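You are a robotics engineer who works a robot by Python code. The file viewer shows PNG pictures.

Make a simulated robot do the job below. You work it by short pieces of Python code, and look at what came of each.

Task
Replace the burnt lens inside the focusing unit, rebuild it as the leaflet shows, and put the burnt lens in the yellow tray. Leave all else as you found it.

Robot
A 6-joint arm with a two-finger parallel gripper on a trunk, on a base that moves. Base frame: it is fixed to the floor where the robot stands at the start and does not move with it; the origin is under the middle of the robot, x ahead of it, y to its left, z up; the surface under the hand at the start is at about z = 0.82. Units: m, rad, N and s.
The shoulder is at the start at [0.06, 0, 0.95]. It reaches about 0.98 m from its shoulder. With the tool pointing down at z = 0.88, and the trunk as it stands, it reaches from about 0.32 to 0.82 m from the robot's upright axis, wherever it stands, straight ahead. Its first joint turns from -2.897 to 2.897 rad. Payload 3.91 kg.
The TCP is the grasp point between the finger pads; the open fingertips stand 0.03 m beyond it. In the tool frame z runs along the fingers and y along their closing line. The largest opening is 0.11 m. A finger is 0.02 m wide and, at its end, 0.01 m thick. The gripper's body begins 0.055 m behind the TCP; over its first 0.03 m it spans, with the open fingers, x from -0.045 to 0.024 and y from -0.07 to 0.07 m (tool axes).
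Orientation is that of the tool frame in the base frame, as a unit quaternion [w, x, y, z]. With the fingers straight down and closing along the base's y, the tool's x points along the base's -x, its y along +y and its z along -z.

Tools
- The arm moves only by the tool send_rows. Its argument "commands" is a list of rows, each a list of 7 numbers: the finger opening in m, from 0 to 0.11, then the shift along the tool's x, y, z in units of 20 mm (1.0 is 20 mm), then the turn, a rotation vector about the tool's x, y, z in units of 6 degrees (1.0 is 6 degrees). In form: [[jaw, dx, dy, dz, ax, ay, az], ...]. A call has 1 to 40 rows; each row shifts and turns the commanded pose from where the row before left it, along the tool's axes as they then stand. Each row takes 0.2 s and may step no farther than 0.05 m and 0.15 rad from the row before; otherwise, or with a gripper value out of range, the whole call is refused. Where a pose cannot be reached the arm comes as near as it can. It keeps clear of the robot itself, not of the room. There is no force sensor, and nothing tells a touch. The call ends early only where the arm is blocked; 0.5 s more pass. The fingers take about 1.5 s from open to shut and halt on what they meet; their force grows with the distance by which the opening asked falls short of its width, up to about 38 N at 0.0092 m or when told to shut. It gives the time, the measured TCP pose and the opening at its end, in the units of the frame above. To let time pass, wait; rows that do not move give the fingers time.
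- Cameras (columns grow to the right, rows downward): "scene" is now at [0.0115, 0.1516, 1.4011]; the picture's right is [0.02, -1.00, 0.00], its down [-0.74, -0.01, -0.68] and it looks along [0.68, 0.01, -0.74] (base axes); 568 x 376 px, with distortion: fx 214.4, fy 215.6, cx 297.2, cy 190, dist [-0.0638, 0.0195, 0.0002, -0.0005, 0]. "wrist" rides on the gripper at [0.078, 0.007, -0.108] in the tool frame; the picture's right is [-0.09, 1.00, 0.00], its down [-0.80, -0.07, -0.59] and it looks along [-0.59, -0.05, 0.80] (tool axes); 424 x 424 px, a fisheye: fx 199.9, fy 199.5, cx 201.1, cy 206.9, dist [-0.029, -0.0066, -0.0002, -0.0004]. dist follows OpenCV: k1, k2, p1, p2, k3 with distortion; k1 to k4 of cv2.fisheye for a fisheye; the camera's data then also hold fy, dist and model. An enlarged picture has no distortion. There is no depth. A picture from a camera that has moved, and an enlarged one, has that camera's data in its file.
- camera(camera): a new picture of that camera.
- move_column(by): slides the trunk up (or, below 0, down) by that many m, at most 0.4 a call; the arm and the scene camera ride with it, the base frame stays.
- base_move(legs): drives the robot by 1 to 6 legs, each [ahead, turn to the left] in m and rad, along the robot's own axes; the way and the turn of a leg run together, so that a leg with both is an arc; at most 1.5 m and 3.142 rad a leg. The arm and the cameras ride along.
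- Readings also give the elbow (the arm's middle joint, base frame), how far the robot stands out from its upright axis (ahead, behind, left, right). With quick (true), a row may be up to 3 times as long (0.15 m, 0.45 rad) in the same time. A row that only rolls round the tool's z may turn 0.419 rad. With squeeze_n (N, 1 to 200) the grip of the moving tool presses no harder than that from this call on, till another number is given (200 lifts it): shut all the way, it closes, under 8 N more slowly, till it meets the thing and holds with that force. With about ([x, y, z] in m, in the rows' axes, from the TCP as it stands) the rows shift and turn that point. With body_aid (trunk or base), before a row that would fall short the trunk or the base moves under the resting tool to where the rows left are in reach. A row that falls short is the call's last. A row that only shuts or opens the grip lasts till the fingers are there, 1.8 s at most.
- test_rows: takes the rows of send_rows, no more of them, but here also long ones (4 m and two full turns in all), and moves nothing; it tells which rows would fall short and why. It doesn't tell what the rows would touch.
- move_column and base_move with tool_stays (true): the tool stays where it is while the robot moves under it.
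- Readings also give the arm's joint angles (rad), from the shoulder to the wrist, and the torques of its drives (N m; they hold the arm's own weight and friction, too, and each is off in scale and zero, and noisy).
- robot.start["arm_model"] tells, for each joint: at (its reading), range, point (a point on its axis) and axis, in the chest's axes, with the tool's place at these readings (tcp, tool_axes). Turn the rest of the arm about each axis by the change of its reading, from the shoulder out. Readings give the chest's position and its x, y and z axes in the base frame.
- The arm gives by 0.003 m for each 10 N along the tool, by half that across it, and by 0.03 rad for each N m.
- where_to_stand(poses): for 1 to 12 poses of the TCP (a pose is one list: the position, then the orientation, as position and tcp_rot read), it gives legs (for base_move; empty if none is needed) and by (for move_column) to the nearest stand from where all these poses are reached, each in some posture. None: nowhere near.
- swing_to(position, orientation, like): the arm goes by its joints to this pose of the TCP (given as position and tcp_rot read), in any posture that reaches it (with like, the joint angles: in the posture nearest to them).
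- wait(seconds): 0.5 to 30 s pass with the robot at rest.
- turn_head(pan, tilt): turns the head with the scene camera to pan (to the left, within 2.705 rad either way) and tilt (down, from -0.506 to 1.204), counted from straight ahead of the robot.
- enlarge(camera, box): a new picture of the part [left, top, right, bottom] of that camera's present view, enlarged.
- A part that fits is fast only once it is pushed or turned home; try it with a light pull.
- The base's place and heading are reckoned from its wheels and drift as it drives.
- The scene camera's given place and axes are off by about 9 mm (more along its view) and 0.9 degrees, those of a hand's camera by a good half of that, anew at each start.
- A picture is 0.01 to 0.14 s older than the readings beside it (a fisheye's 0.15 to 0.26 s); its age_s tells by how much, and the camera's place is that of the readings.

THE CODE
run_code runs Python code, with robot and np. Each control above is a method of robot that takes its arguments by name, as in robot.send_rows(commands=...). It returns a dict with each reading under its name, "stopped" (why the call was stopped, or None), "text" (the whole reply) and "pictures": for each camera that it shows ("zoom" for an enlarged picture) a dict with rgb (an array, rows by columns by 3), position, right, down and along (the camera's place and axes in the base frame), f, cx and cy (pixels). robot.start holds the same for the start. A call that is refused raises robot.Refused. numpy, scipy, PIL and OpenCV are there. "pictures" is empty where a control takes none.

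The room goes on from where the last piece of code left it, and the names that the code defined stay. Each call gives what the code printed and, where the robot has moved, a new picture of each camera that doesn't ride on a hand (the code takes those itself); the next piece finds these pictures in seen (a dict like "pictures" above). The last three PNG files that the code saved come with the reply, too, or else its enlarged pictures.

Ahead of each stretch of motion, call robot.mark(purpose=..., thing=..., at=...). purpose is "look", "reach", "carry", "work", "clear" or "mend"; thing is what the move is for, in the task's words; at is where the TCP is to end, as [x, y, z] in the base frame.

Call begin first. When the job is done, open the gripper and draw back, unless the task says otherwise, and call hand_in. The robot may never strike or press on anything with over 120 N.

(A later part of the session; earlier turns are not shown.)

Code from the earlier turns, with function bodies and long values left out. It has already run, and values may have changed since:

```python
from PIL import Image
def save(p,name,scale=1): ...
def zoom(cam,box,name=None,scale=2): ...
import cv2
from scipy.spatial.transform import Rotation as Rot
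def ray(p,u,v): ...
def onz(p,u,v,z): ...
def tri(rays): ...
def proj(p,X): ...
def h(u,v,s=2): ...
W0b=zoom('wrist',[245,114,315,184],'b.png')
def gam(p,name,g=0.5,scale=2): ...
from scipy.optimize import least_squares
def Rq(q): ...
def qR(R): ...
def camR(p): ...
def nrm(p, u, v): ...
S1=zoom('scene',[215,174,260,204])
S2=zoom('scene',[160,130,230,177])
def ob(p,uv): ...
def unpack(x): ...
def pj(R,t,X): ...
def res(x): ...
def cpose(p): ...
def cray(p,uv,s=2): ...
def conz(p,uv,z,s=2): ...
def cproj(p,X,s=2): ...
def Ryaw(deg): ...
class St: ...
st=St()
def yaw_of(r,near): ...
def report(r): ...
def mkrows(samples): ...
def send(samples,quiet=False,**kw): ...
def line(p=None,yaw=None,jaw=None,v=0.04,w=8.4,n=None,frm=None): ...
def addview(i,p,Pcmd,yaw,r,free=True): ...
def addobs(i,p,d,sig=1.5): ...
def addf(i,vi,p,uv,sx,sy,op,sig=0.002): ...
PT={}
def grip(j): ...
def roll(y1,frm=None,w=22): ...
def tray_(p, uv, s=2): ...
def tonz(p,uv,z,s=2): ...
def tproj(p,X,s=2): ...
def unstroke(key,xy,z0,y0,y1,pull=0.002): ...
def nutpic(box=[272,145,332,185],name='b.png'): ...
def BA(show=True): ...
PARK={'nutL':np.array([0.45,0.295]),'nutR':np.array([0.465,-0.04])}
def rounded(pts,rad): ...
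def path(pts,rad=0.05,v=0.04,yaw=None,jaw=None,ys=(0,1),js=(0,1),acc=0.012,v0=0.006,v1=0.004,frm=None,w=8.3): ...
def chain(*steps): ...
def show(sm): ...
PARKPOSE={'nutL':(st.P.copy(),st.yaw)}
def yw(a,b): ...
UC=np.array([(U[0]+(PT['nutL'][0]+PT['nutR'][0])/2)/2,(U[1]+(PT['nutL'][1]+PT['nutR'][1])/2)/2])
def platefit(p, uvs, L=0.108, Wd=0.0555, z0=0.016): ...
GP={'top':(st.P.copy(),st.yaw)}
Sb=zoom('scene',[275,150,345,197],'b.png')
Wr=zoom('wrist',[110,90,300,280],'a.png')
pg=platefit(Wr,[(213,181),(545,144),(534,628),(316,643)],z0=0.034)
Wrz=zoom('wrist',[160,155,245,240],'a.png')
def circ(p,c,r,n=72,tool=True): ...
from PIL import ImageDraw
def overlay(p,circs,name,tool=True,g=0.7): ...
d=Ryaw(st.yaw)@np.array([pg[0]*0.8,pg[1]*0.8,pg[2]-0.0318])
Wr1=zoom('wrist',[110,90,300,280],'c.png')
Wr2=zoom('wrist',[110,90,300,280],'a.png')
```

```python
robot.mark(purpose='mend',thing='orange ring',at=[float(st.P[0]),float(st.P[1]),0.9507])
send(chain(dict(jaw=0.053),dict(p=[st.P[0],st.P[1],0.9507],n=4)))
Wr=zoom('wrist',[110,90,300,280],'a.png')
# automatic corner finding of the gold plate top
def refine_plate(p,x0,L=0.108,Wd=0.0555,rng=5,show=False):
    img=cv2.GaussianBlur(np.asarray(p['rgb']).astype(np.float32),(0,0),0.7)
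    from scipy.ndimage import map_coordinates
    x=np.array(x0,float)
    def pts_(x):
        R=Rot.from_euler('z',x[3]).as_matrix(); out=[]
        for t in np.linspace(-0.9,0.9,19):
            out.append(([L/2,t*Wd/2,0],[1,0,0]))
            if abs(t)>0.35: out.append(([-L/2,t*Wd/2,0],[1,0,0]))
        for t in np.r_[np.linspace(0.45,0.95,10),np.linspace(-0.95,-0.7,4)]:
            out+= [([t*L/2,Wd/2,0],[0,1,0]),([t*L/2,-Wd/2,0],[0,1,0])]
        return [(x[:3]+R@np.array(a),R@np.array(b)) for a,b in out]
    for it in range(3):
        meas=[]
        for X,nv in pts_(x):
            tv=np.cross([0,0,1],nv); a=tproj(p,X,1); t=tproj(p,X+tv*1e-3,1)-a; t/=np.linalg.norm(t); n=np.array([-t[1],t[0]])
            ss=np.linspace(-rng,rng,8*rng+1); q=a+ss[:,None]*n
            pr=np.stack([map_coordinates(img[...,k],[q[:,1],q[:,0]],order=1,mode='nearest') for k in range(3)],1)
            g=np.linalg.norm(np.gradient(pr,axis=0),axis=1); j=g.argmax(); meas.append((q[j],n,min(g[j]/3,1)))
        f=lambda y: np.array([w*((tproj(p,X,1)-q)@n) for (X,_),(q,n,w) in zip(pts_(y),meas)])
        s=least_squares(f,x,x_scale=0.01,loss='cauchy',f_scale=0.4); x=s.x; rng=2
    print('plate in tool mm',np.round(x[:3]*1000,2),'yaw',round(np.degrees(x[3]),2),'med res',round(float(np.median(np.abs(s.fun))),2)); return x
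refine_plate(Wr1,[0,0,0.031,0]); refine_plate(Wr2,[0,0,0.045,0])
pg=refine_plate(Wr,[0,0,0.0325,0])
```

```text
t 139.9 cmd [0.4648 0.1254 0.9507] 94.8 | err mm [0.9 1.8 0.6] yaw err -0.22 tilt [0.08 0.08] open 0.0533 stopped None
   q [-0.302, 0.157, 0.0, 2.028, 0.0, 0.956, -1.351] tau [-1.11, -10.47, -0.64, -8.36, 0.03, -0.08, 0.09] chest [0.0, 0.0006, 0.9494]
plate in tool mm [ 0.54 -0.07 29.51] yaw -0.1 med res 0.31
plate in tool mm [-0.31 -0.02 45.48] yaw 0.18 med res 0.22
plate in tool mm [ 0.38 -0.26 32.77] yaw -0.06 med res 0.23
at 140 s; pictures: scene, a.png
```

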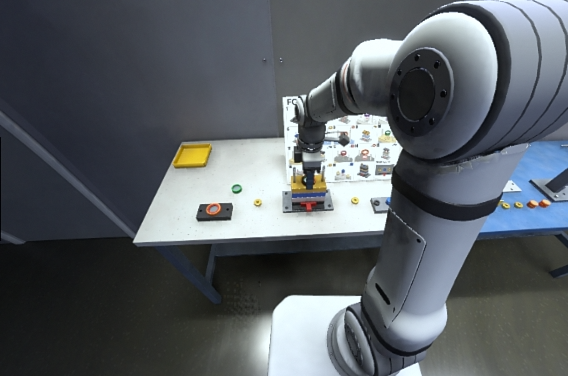

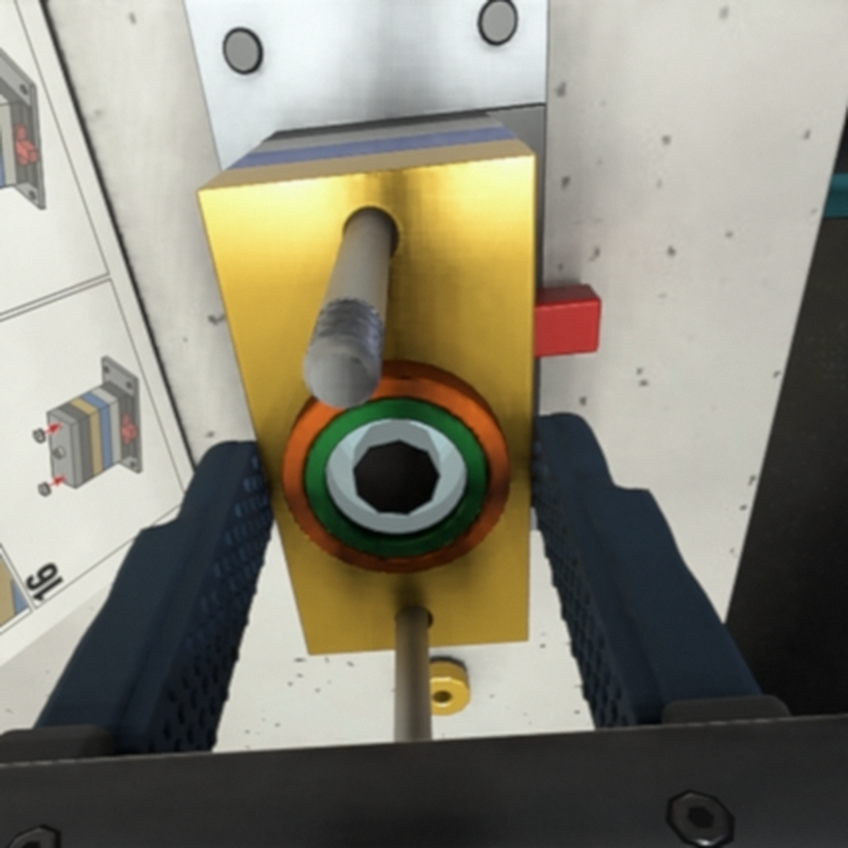

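```python
r=send(chain(dict(jaw=0.0),dict(hold=1)),squeeze_n=16)
GP['ring']=(st.P.copy(),st.yaw)
Wr1=zoom('wrist',[110,90,300,280],'c.png')
assert 0.041<r['opening']<0.047
robot.mark(purpose='carry',thing='orange ring',at=[0.38,0.275,0.852])
send(chain(dict(p=st.P+[0,0,0.016],n=4)))
Wr2=zoom('wrist',[110,90,300,280],'a.png'); Sr2=zoom('scene',[288,160,330,188],'b.png')
```

```text
t 141.0 cmd [0.4648 0.1254 0.9507] 94.8 | err mm [1.2 1.8 0.4] yaw err -0.22 tilt [ 0. -0.] open 0.0442 stopped None
   q [-0.302, 0.157, 0.0, 2.026, 0.0, 0.956, -1.351] tau [-1.36, -11.16, -1.31, -8.39, 0.03, -0.03, 0.07] chest [0.0001, 0.0007, 0.9494]
t 142.2 cmd [0.4648 0.1254 0.9667] 94.8 | err mm [1.8 0.9 0.3] yaw err -0.22 tilt [ 0.08 -0.08] open 0.0442 stopped None
   q [-0.302, 0.14, 0.0, 2.002, 0.0, 0.998, -1.351] tau [-0.5, -11.38, -0.85, -8.51, 0.16, 0.04, 0.07] chest [0.0001, 0.0006, 0.9494]
at 142 s; pictures: scene, c.png, a.png, b.png
```

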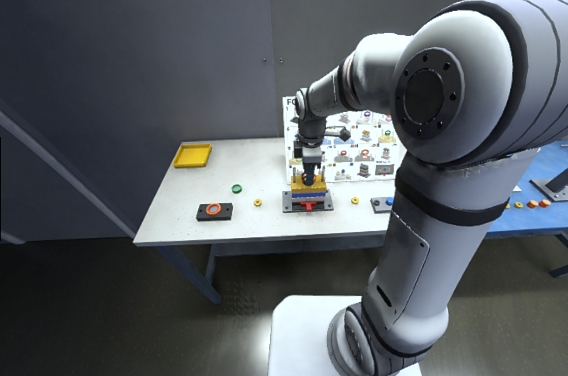

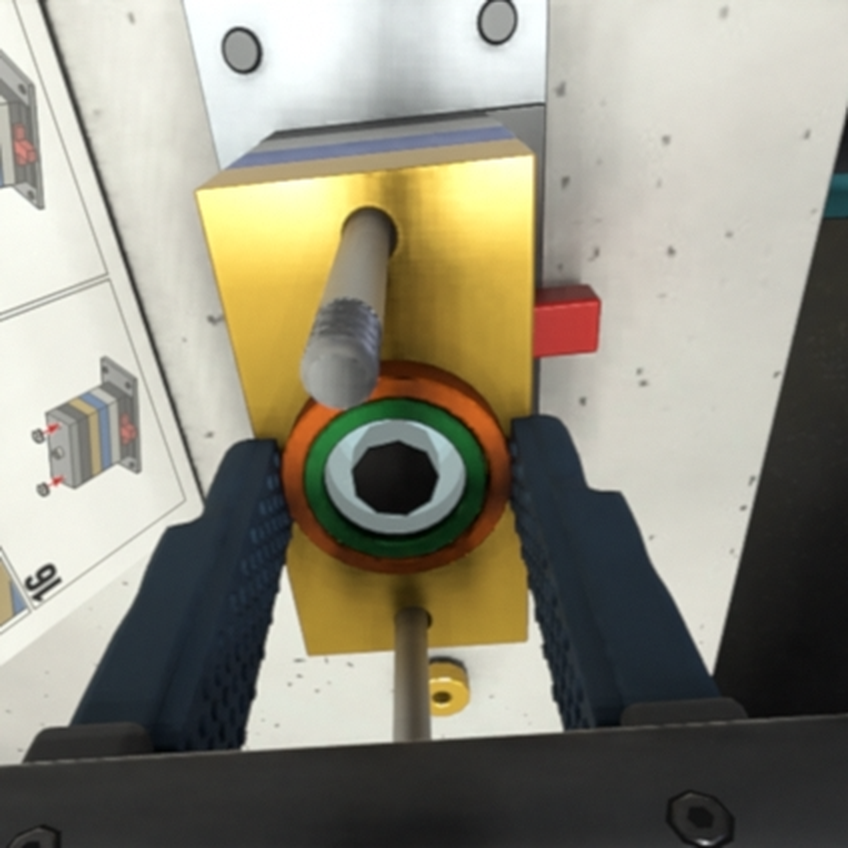

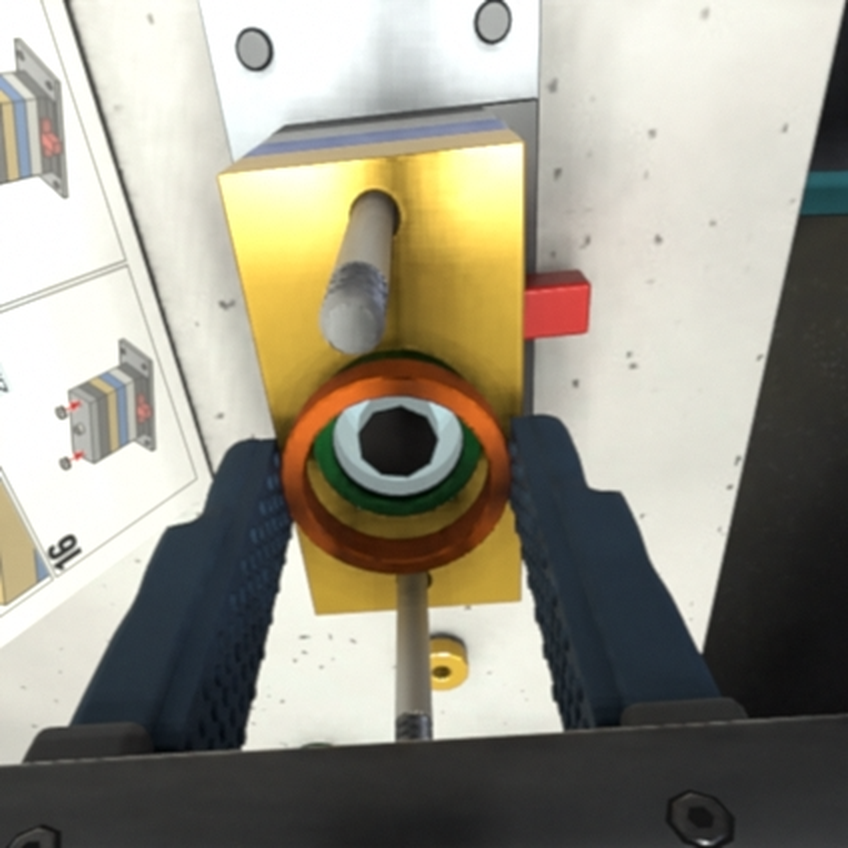

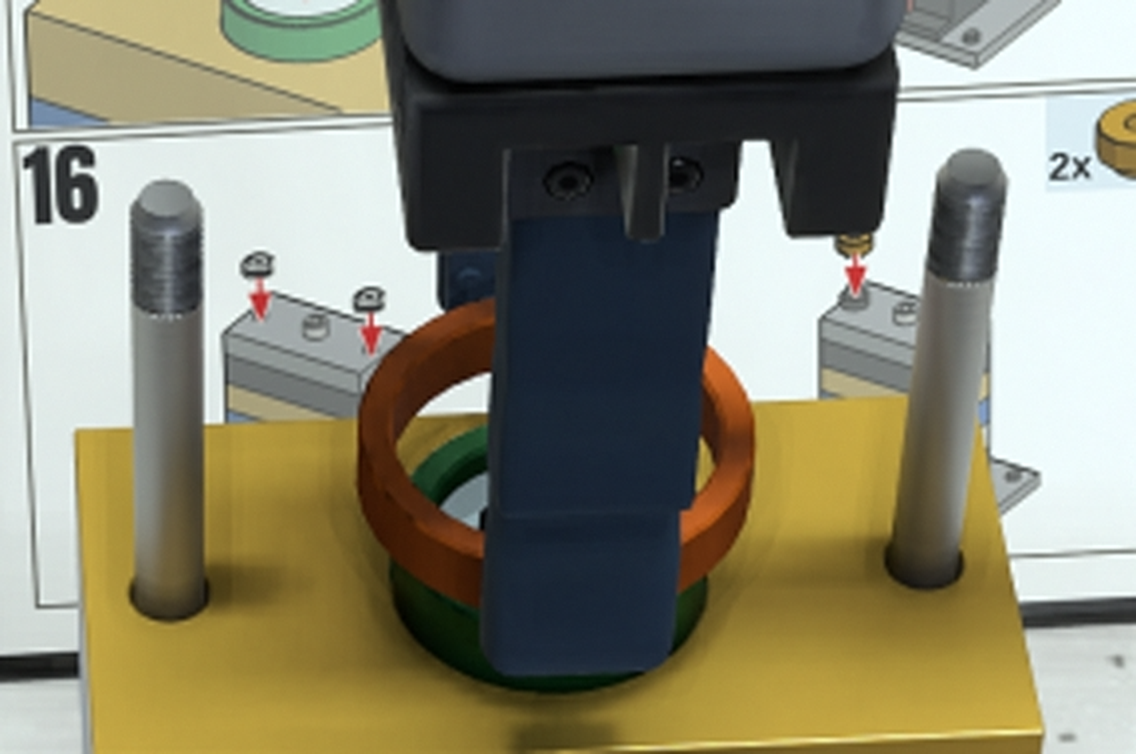

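```python
x,y=PARK['ring']
send(chain(dict(pts=[[*st.P[:2],1.035],[x,y,1.035],[x,y,0.857]],rad=[0.025,0.08]),dict(p=[x,y,0.8508],n=3),dict(hold=1)))
Wr3=zoom('wrist',[110,90,300,280],'c.png')
send(chain(dict(jaw=0.056)))
PARKPOSE['ring']=(st.P.copy(),st.yaw)
Wr4=zoom('wrist',[110,90,300,280],'b.png')
GL=np.array([0.4650,0.1255,0.9515])
robot.mark(purpose='reach',thing='burnt lens',at=GL.tolist())
send(chain(dict(pts=[[x,y,1.035],[*GL[:2],1.035],GL],rad=[0.08,0.03],jaw=0.047,js=(0.3,0.7))))
Wl=zoom('wrist',[110,90,300,280],'a.png')
pg=refine_plate(Wl,[0,0,0.0335,0])
```

```text
t 145.8 cmd [0.38   0.275  0.8508] 94.8 | err mm [0.4 1.9 1.4] yaw err -0.22 tilt [ 0. -0.] open 0.0442 stopped None
   q [-0.712, 0.312, 0.0, 2.142, 0.0, 0.686, -0.941] tau [-0.76, -13.23, -0.94, -6.07, 0.1, -0.08, 0.09] chest [0.0001, 0.0007, 0.9495]
t 146.4 cmd [0.38   0.275  0.8508] 94.8 | err mm [0.5 1.5 1.2] yaw err -0.22 tilt [ 0. -0.] open 0.0564 stopped None
   q [-0.71, 0.312, 0.0, 2.142, 0.0, 0.686, -0.941] tau [-1.55, -12.25, -1.02, -6.48, 0.04, -0.04, 0.1] chest [0.0001, 0.0007, 0.9494]
t 149.5 cmd [0.465  0.1255 0.9515] 94.8 | err mm [ 0.6 -0.7  0.9] yaw err 0.03 tilt [0.08 0.08] open 0.0474 stopped None
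   q [-0.298, 0.157, 0.0, 2.026, 0.002, 0.956, -1.356] tau [-1.38, -11.27, -0.98, -8.09, 0.0, -0.14, 0.1] chest [0.0, 0.0007, 0.9495]
plate in tool mm [-1.04  0.36 33.  ] yaw 0.05 med res 0.26
at 149 s; pictures: scene, c.png, b.png, a.png
```

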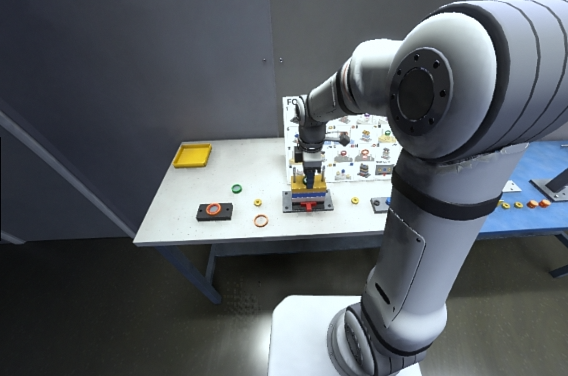

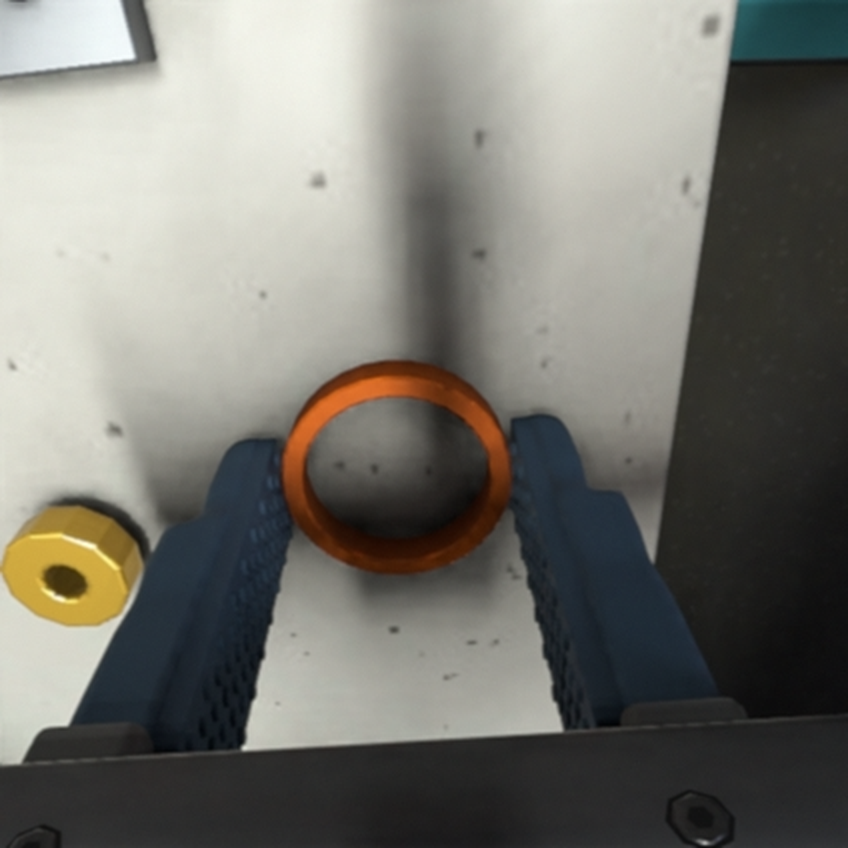

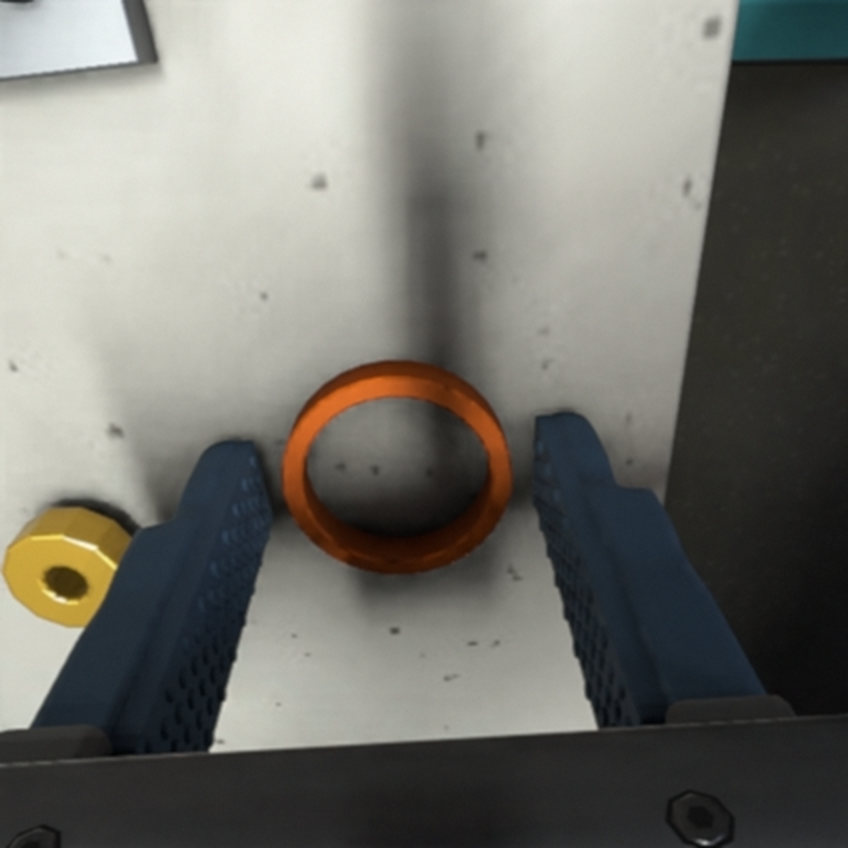

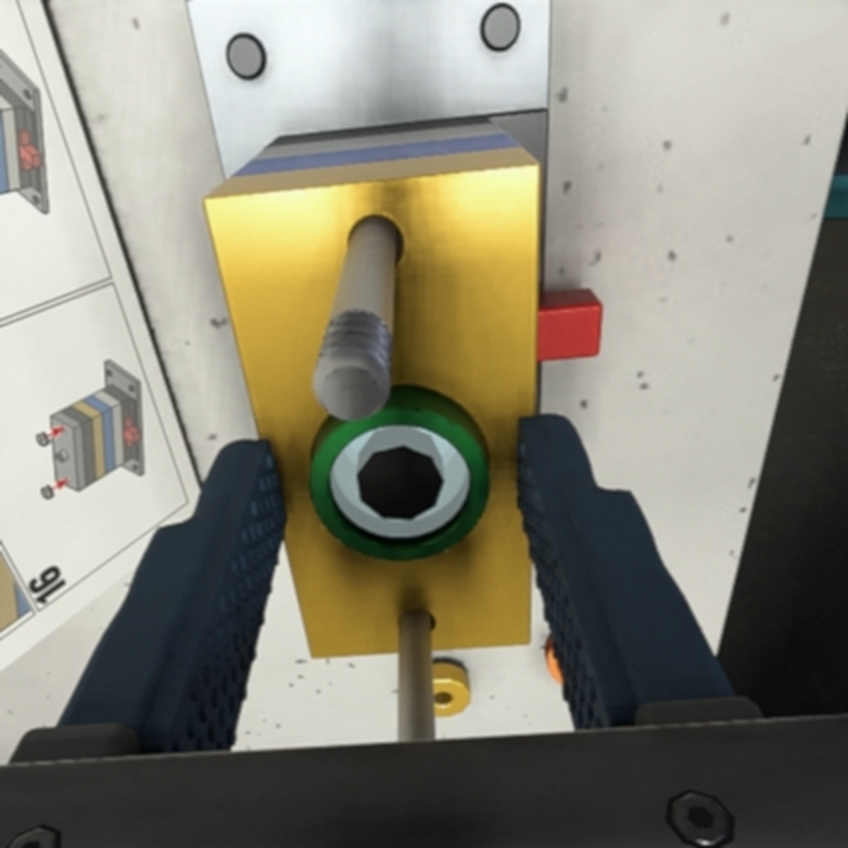

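```python
r=send(chain(dict(jaw=0.0),dict(hold=1)),squeeze_n=16)
GP['lens']=(st.P.copy(),st.yaw)
Wl1=zoom('wrist',[110,90,300,280],'c.png'); pg1=refine_plate(Wl1,[0,0,0.0335,0])
assert 0.033<r['opening']<0.038
PARK['old']=np.array([0.53,0.455])
robot.mark(purpose='carry',thing='burnt lens',at=[0.53,0.455,0.856])
send(chain(dict(pts=[st.P+[0,0,0.045]],v=0.02,acc=0.005,v0=0.002)))
Wl2=zoom('wrist',[150,125,250,225],'a.png'); Sl2=zoom('scene',[288,157,330,185],'b.png')
```

```text
t 150.8 cmd [0.465  0.1255 0.9515] 94.8 | err mm [1.1 0.1 1.4] yaw err 0.03 tilt [0.08 0.08] open 0.0351 stopped None
   q [-0.298, 0.157, 0.0, 2.026, 0.002, 0.958, -1.356] tau [-1.75, -10.91, -1.01, -7.75, 0.11, -0.02, 0.1] chest [0.0, 0.0006, 0.9495]
plate in tool mm [-0.8 -0.3 32.9] yaw 0.1 med res 0.25
t 152.3 cmd [0.465  0.1255 0.9965] 94.8 | err mm [0.2 0.  1.7] yaw err 0.03 tilt [0.08 0.08] open 0.0351 stopped None
   q [-0.298, 0.106, 0.0, 1.957, 0.002, 1.079, -1.356] tau [-1.78, -10.68, -1.04, -8.58, 0.01, 0.11, 0.07] chest [0.0, 0.0006, 0.9494]
at 152 s; pictures: scene, c.png, a.png, b.png
```

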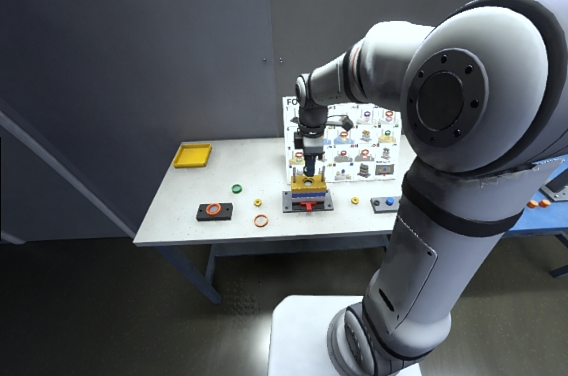

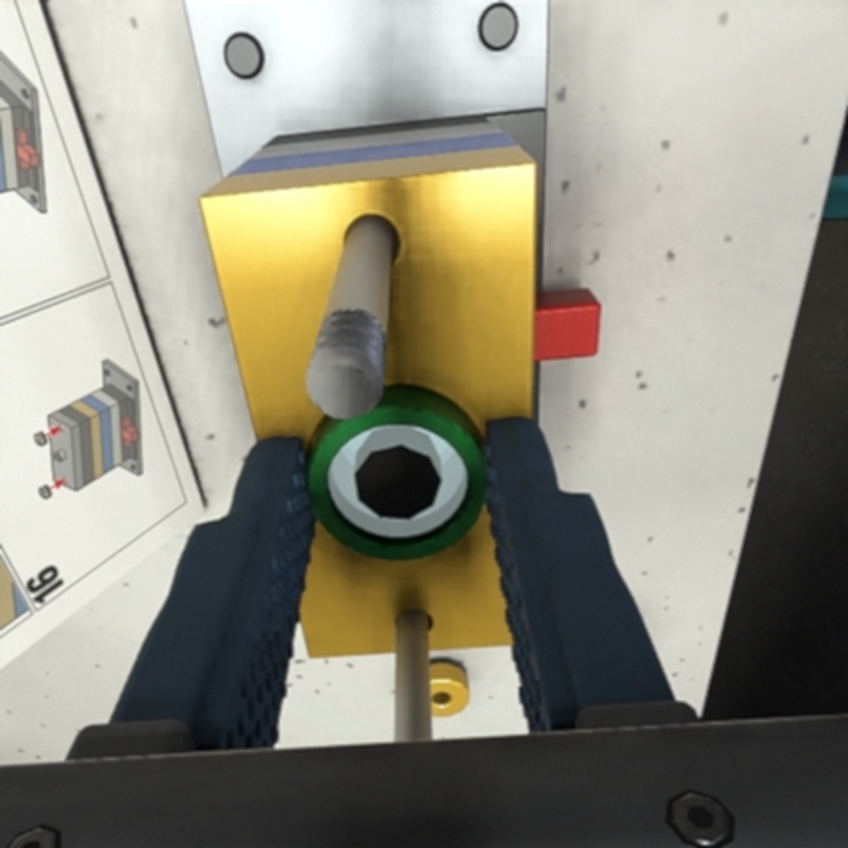

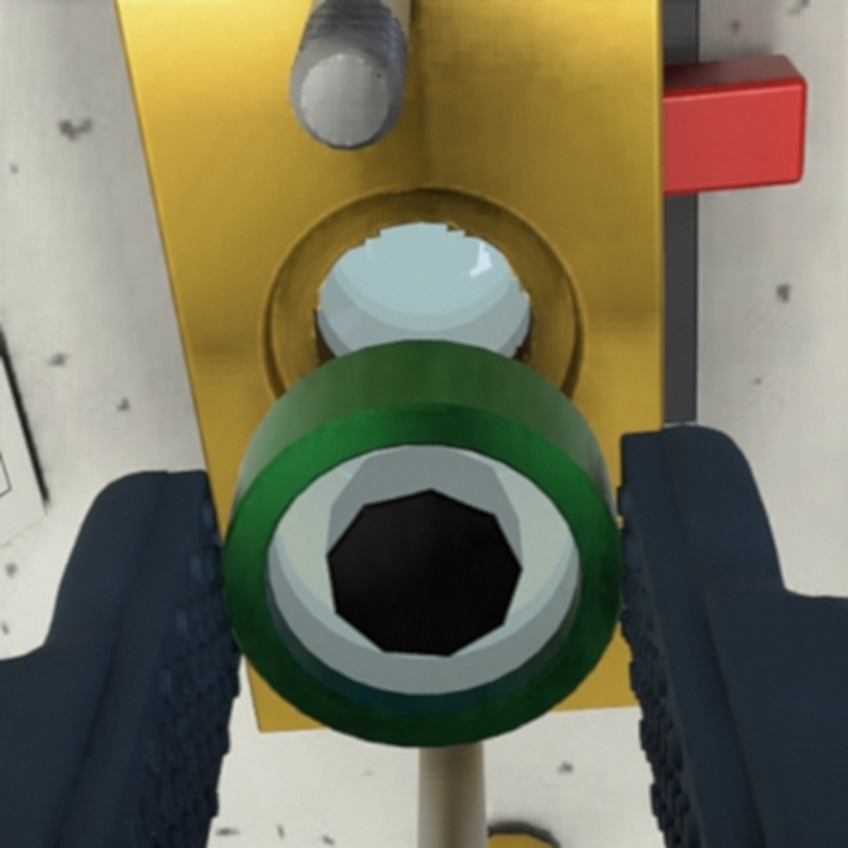

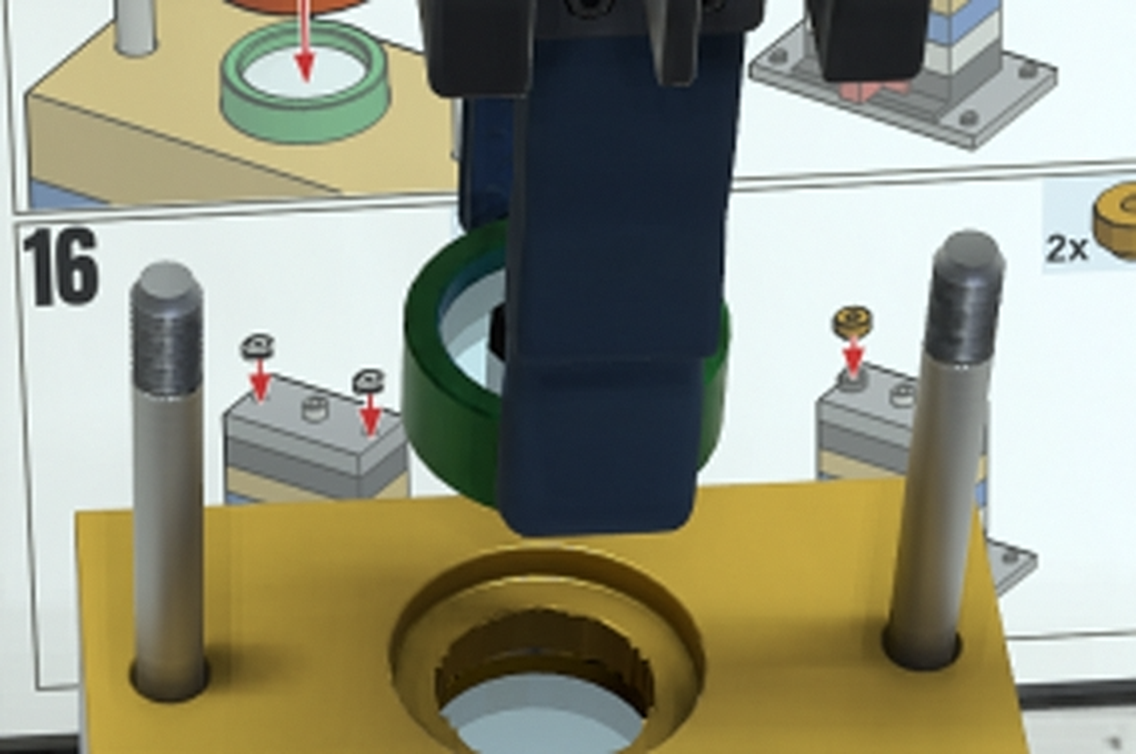

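```python
from scipy.ndimage import map_coordinates
def refine_circle(p,c0,r,arcs=((0,360),),free='xy',rng=5,tool=True,label='circle'):
    pr_=tproj if tool else cproj
    img=cv2.GaussianBlur(((np.asarray(p['rgb'])/255.)**0.7*255).astype(np.float32),(0,0),0.7)
    an=np.radians(np.concatenate([np.arange(a,b,4) for a,b in arcs])); x=np.r_[c0,r].astype(float)
    idx=['xyzr'.index(k) for k in free]
    P=lambda x,a: x[:3]+x[3]*np.array([np.cos(a),np.sin(a),0])
    for it in range(3):
        meas=[]
        for a in an:
            q0=pr_(p,P(x,a),1); t=pr_(p,P(x,a+0.02),1)-q0; t/=np.linalg.norm(t); n=np.array([-t[1],t[0]])
            ss=np.linspace(-rng,rng,8*rng+1); q=q0+ss[:,None]*n
            pr=np.stack([map_coordinates(img[...,k],[q[:,1],q[:,0]],order=1,mode='nearest') for k in range(3)],1)
            g=np.linalg.norm(np.gradient(pr,axis=0),axis=1); j=g.argmax(); meas.append((q[j],n,min(g[j]/2,1)))
        def f(y):
            z=x.copy(); z[idx]=y; return np.array([w*((pr_(p,P(z,a),1)-q)@n) for a,(q,n,w) in zip(an,meas)])
        s=least_squares(f,x[idx],x_scale=0.01,loss='cauchy',f_scale=0.5); x[idx]=s.x; rng=3
    print(label,np.round(x*1000,2),'med res',round(float(np.median(np.abs(s.fun))),2)); return x
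top=refine_circle(Wl2,[-0.0008,0,0.024],0.018,arcs=((100,260),),free='xyr',label='lens top')
bot=refine_circle(Wl2,[top[0],top[1],0.038],top[3],arcs=((-50,50),),free='z',rng=8,label='lens bottom')
seat=refine_circle(Wl2,[-0.0008,0,0.078],0.0188,arcs=((-100,100),),free='xyr',label='seat')
overlay(Wl2,[(top[:3],top[3],'white'),(bot[:3],bot[3],'cyan'),(seat[:3],seat[3],'red')],'a.png')
cz=st.P[2]+0.0015
overlay(Sl2,[([0.4655,0.1255,cz-0.024],0.018,'white'),([0.4655,0.1255,cz-0.038],0.018,'cyan'),([0.4662,0.126,0.9187],0.0188,'red'),([0.4662,0.126,0.9137],0.0188,'blue')],'b.png',False)
TR=[conz(S2,uv,0.842) for uv in ((722,535),(212,545),(362,243),(825,230))]; print(TR)
LS=PT['lens'].copy(); print(LS, conz(S1,(542,343),0.833),conz(W0b,(366,493),0.833))
```

```text
lens top [-0.75 -0.01 24.   17.98] med res 0.22
lens bottom [-0.75 -0.01 36.8  17.98] med res 0.24
seat [-0.95 -0.46 78.   18.79] med res 0.23
[array([0.6306, 0.5378, 0.842 ]), array([0.6228, 0.6658, 0.842 ]), array([0.7505, 0.678 , 0.842 ]), array([0.7606, 0.5506, 0.842 ])]
[0.5135 0.3826 0.8305] [0.5112 0.3816 0.833 ] [0.5122 0.3809 0.833 ]
at 152 s; pictures: a.png, b.png
```

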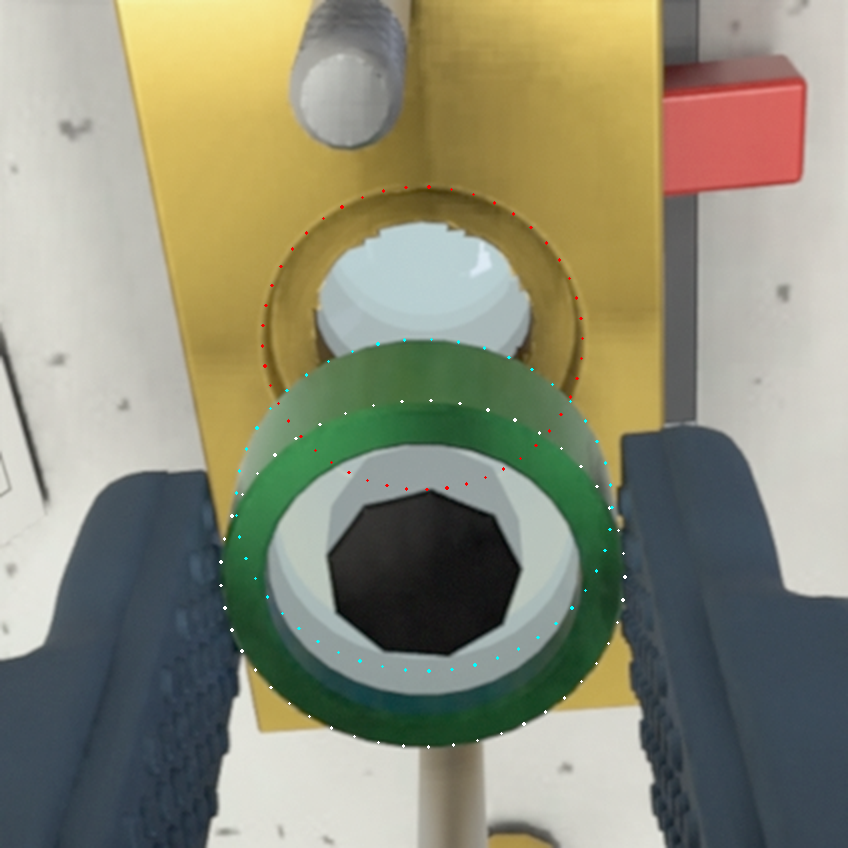

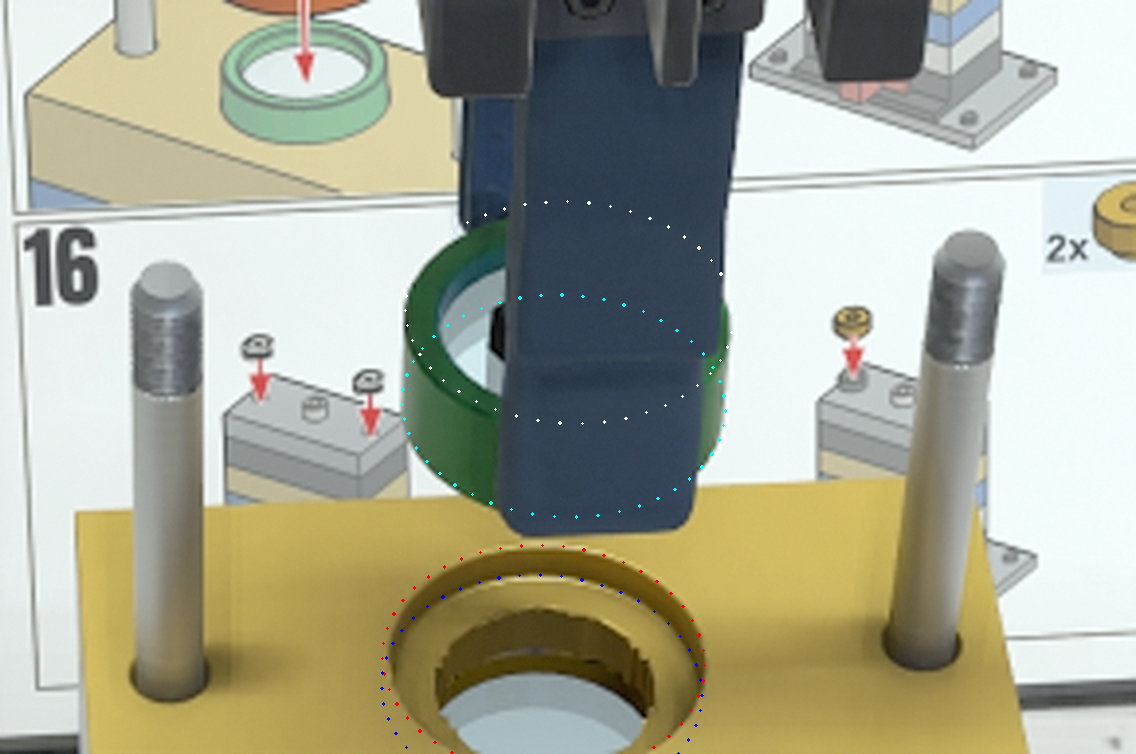

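```python
x,y=PARK['old']
send(chain(dict(pts=[[*st.P[:2],1.04],[x,y,1.04],[x,y,0.862]],rad=[0.02,0.13]),dict(p=[x,y,0.8558],n=3),dict(hold=1)))
Wo1=zoom('wrist',[110,60,300,250],'c.png')
send(chain(dict(jaw=0.048)))
PARKPOSE['old']=(st.P.copy(),st.yaw)
Wo2=zoom('wrist',[110,60,300,250],'b.png')
o=refine_circle(Wo2,[-0.0008,0,0.024],0.018,arcs=((100,260),),free='xy',label='old lens')
dn=Ryaw(st.yaw).T@(np.array([0.512,0.3815,0.833])-np.array(st.last['position'])); print(dn)
n_=refine_circle(Wo2,[dn[0],dn[1],0.024],0.018,free='xy',rng=8,label='spare')
overlay(Wo2,[(o[:3],0.018,'white'),(n_[:3],0.018,'red')],'a.png')
```

```text
t 156.3 cmd [0.53   0.455  0.8558] 94.8 | err mm [0.6 0.1 1.1] yaw err 0.03 tilt [0.08 0.08] open 0.0351 stopped None
   q [-0.768, 0.791, 0.0, 1.274, 0.002, 1.075, -0.887] tau [-2.25, -20.41, -0.96, -8.11, 0.05, -0.03, 0.1] chest [0.0, 0.0006, 0.9495]
t 157.1 cmd [0.53   0.455  0.8558] 94.8 | err mm [0.5 0.8 0.5] yaw err 0.03 tilt [0.08 0.08] open 0.0478 stopped None
   q [-0.768, 0.792, 0.0, 1.276, 0.002, 1.073, -0.887] tau [-1.23, -21.27, -1.38, -8.65, 0.07, 0.0, 0.12] chest [0.0002, 0.0007, 0.9494]
old lens [-1.6  -0.17 24.   18.  ] med res 0.24
[0.0725 0.0246 0.0233]
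spare [72.64 23.   24.   18.  ] med res 0.3
at 157 s; pictures: scene, c.png, b.png, a.png
```

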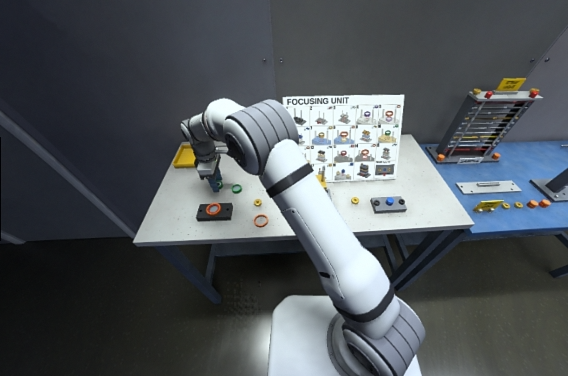

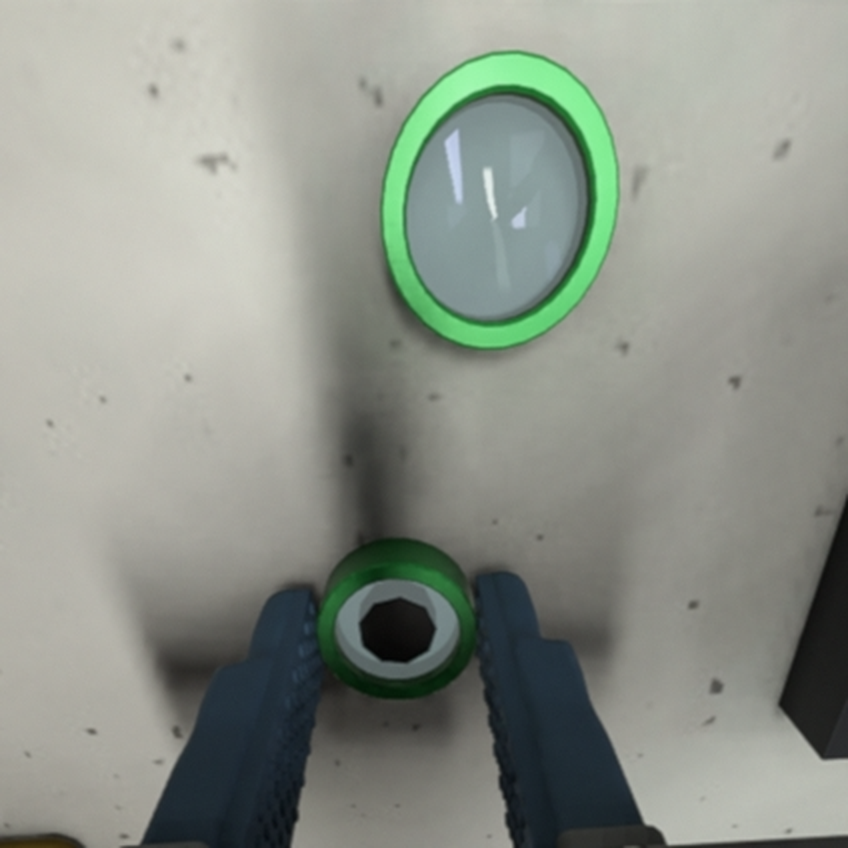

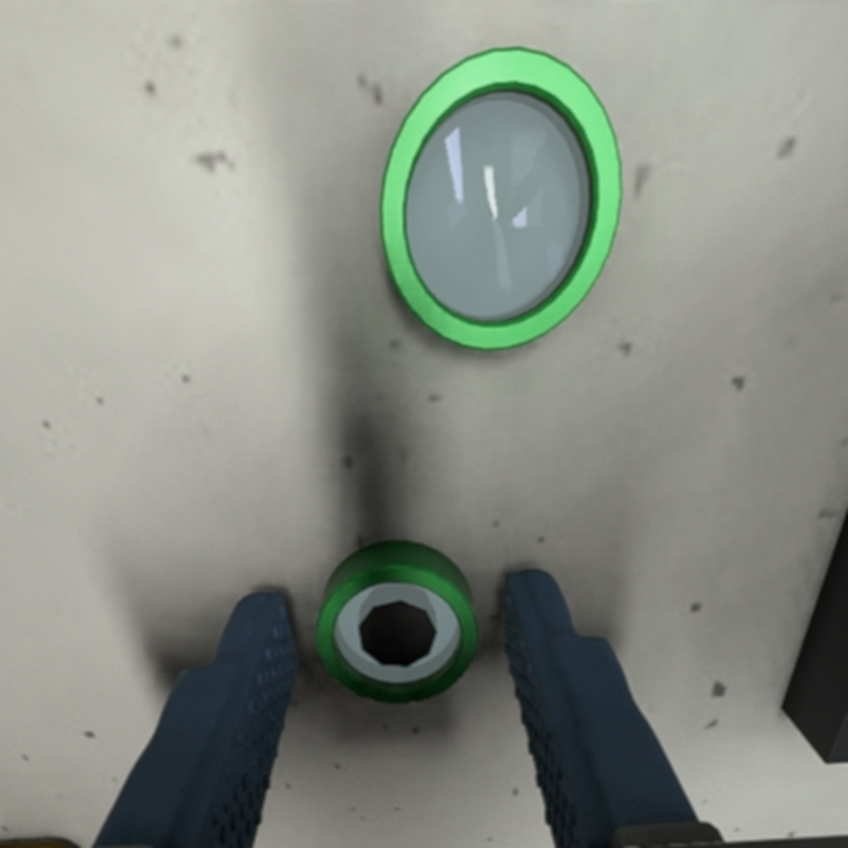

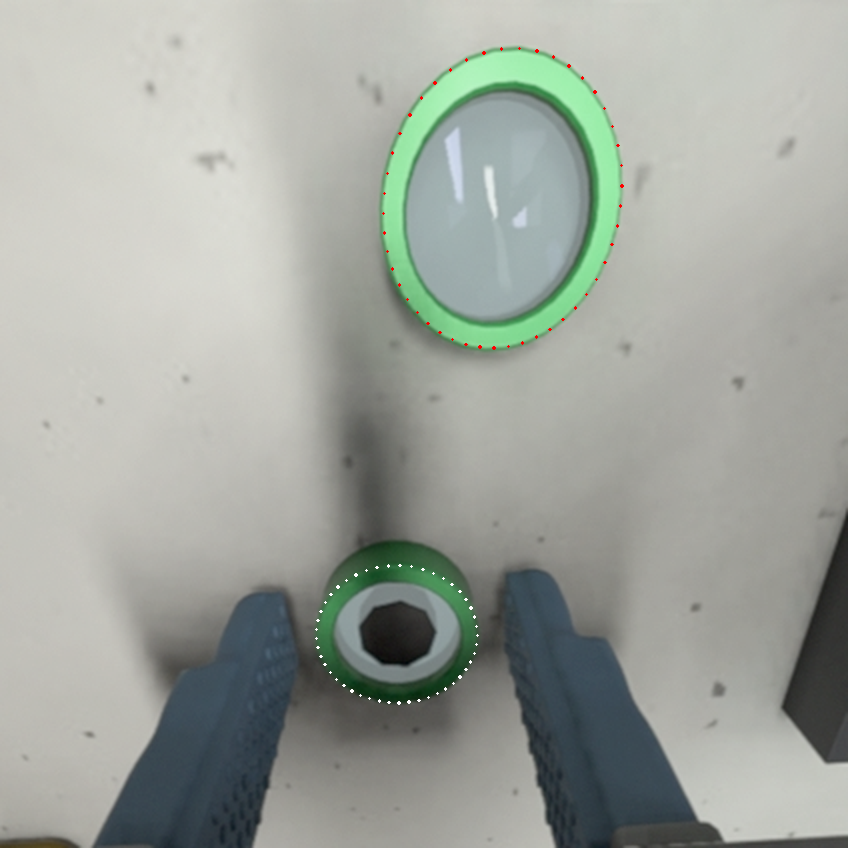

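```python
T=st.P+Ryaw(st.yaw)@np.array([n_[0],n_[1],0]); T[2]=0.8563; print(T)
robot.mark(purpose='reach',thing='new lens',at=T.tolist())
send(chain(dict(pts=[[*st.P[:2],0.888],[*T[:2],0.888],T],rad=0.018,v=0.03,acc=0.008,v0=0.004,v1=0.002)))
Wn=zoom('wrist',[150,140,255,245],'a.png')
c=refine_circle(Wn,[0,0,0.024],0.018,arcs=((-30,30),(100,260)),free='xyz',rng=10,label='spare')
overlay(Wn,[(c[:3],0.018,'white')],'a.png')
```

```text
[0.5131 0.3807 0.8563]
t 159.0 cmd [0.5131 0.3807 0.8563] 94.8 | err mm [-0.7  0.3  1.1] yaw err 0.03 tilt [0.08 0.08] open 0.0478 stopped None
   q [-0.698, 0.639, 0.0, 1.555, 0.002, 0.946, -0.956] tau [-1.68, -18.77, -1.09, -7.9, -0.05, -0.08, 0.16] chest [0.0002, 0.0008, 0.9495]
spare [-3.5  -1.42 29.28 18.  ] med res 0.24
at 159 s; pictures: scene, a.png
```

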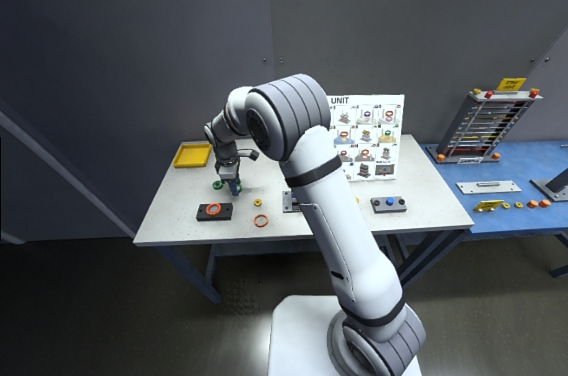

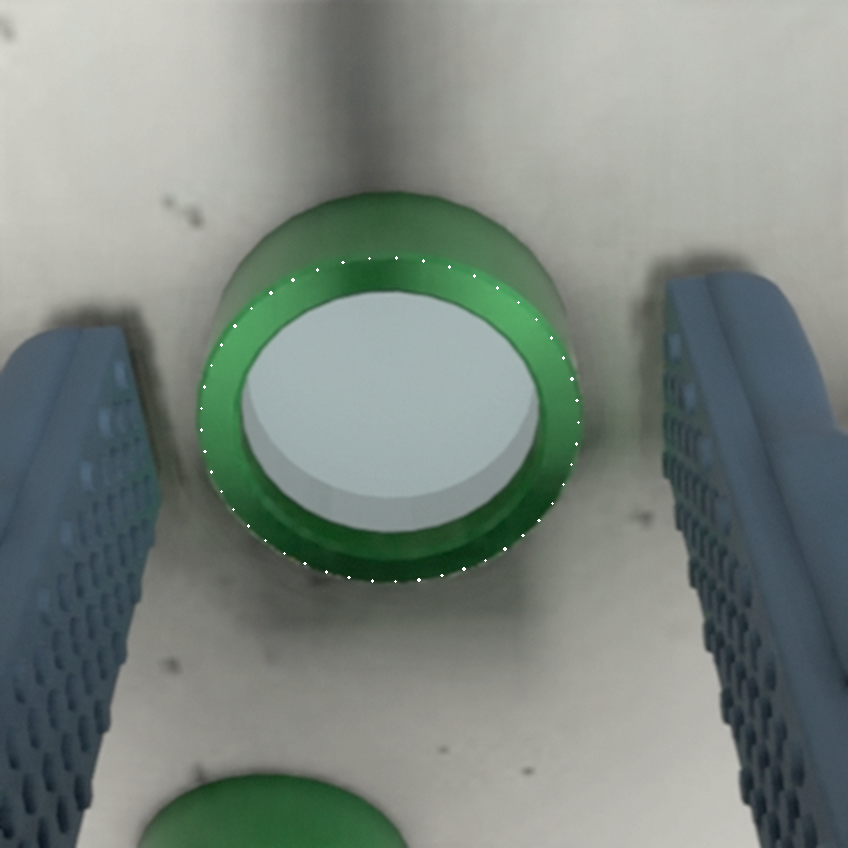

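```python
def lensfit(p,z=0.024,r=0.018,hh=0.0128,xy=(0,0),name=None):
    t=refine_circle(p,[*xy,z],r,arcs=((100,260),),free='xyr',rng=9,label='top')
    b=refine_circle(p,[t[0],t[1],z+hh],t[3],arcs=((-50,50),),free='z',rng=8,label='bottom')
    if name: overlay(p,[(t[:3],t[3],'white'),(b[:3],b[3],'cyan')],name)
    return t,b
t,b=lensfit(Wn,0.0245,xy=(-0.001,-0.001),name='a.png')
```

```text
top [-0.47 -1.08 24.5  17.4 ] med res 0.24
bottom [-0.47 -1.08 38.61 17.4 ] med res 0.28
at 159 s; pictures: a.png
```

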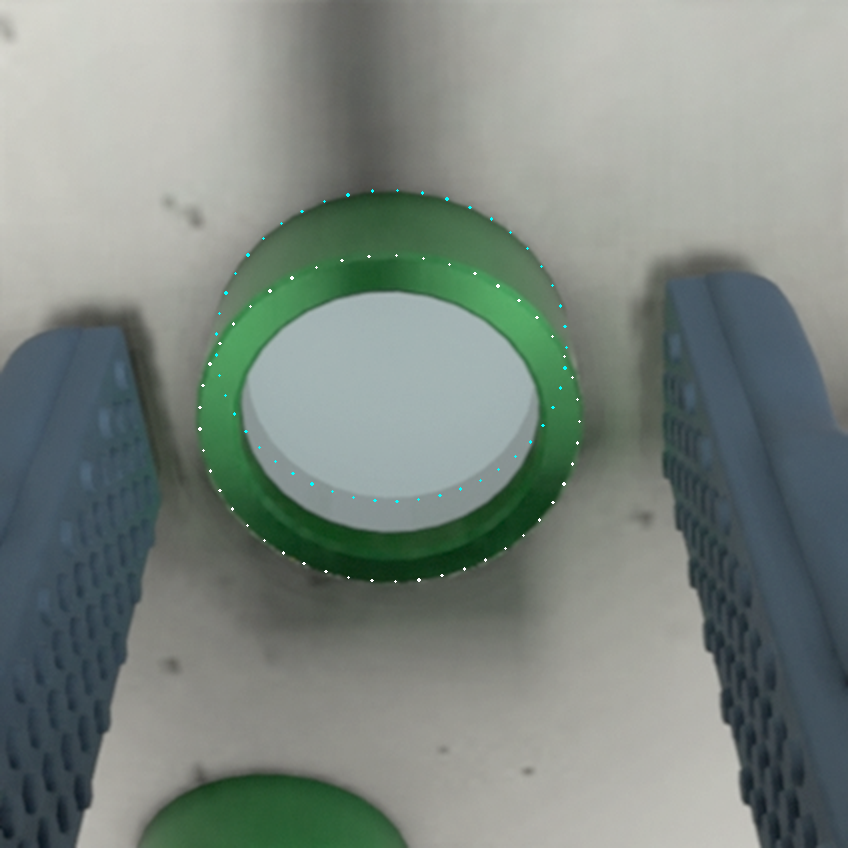

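```python
r=send(chain(dict(jaw=0.0),dict(hold=1)),squeeze_n=16)
assert 0.033<r['opening']<0.038
H=np.array([0.4652,0.1258,0.9620])
robot.mark(purpose='carry',thing='new lens',at=[0.4652,0.1258,0.951])
send(chain(dict(pts=[[*st.P[:2],1.045],[*H[:2],1.045],H],rad=[0.12,0.025],v1=0.002)))
Wi=zoom('wrist',[110,90,300,280]); Wiz=zoom('wrist',[150,140,255,245]); Si=zoom('scene',[288,162,330,190],'b.png')
pg=refine_plate(Wi,[0,0,0.0445,0])
t,b=lensfit(Wiz,0.0245,r=0.0175,hh=0.014,xy=(-0.0005,0))
overlay(Wiz,[(t[:3],t[3],'white'),(b[:3],b[3],'cyan'),(pg[:3],0.0186,'red')],'a.png')
```

```text
t 160.4 cmd [0.5131 0.3807 0.8563] 94.8 | err mm [-0.5  0.5  0.8] yaw err 0.03 tilt [0.08 0.08] open 0.0348 stopped None
   q [-0.698, 0.641, 0.0, 1.553, 0.002, 0.946, -0.956] tau [-1.48, -18.21, -0.8, -7.9, 0.03, -0.08, 0.07] chest [0.0001, 0.0007, 0.9495]
t 163.9 cmd [0.4652 0.1258 0.962 ] 94.8 | err mm [-1.3  1.7  0.6] yaw err 0.03 tilt [0.08 0.08] open 0.0347 stopped None
   q [-0.304, 0.145, 0.0, 2.012, 0.002, 0.984, -1.351] tau [-1.68, -11.08, -1.38, -8.19, 0.05, -0.08, 0.09] chest [0.0001, 0.0007, 0.9495]
plate in tool mm [ 0.93 -1.46 42.8 ] yaw 0.0 med res 0.26
top [-1.04 -0.13 24.5  17.89] med res 0.25
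bottom [-1.04 -0.13 38.05 17.89] med res 0.48
at 164 s; pictures: scene, b.png, a.png
```

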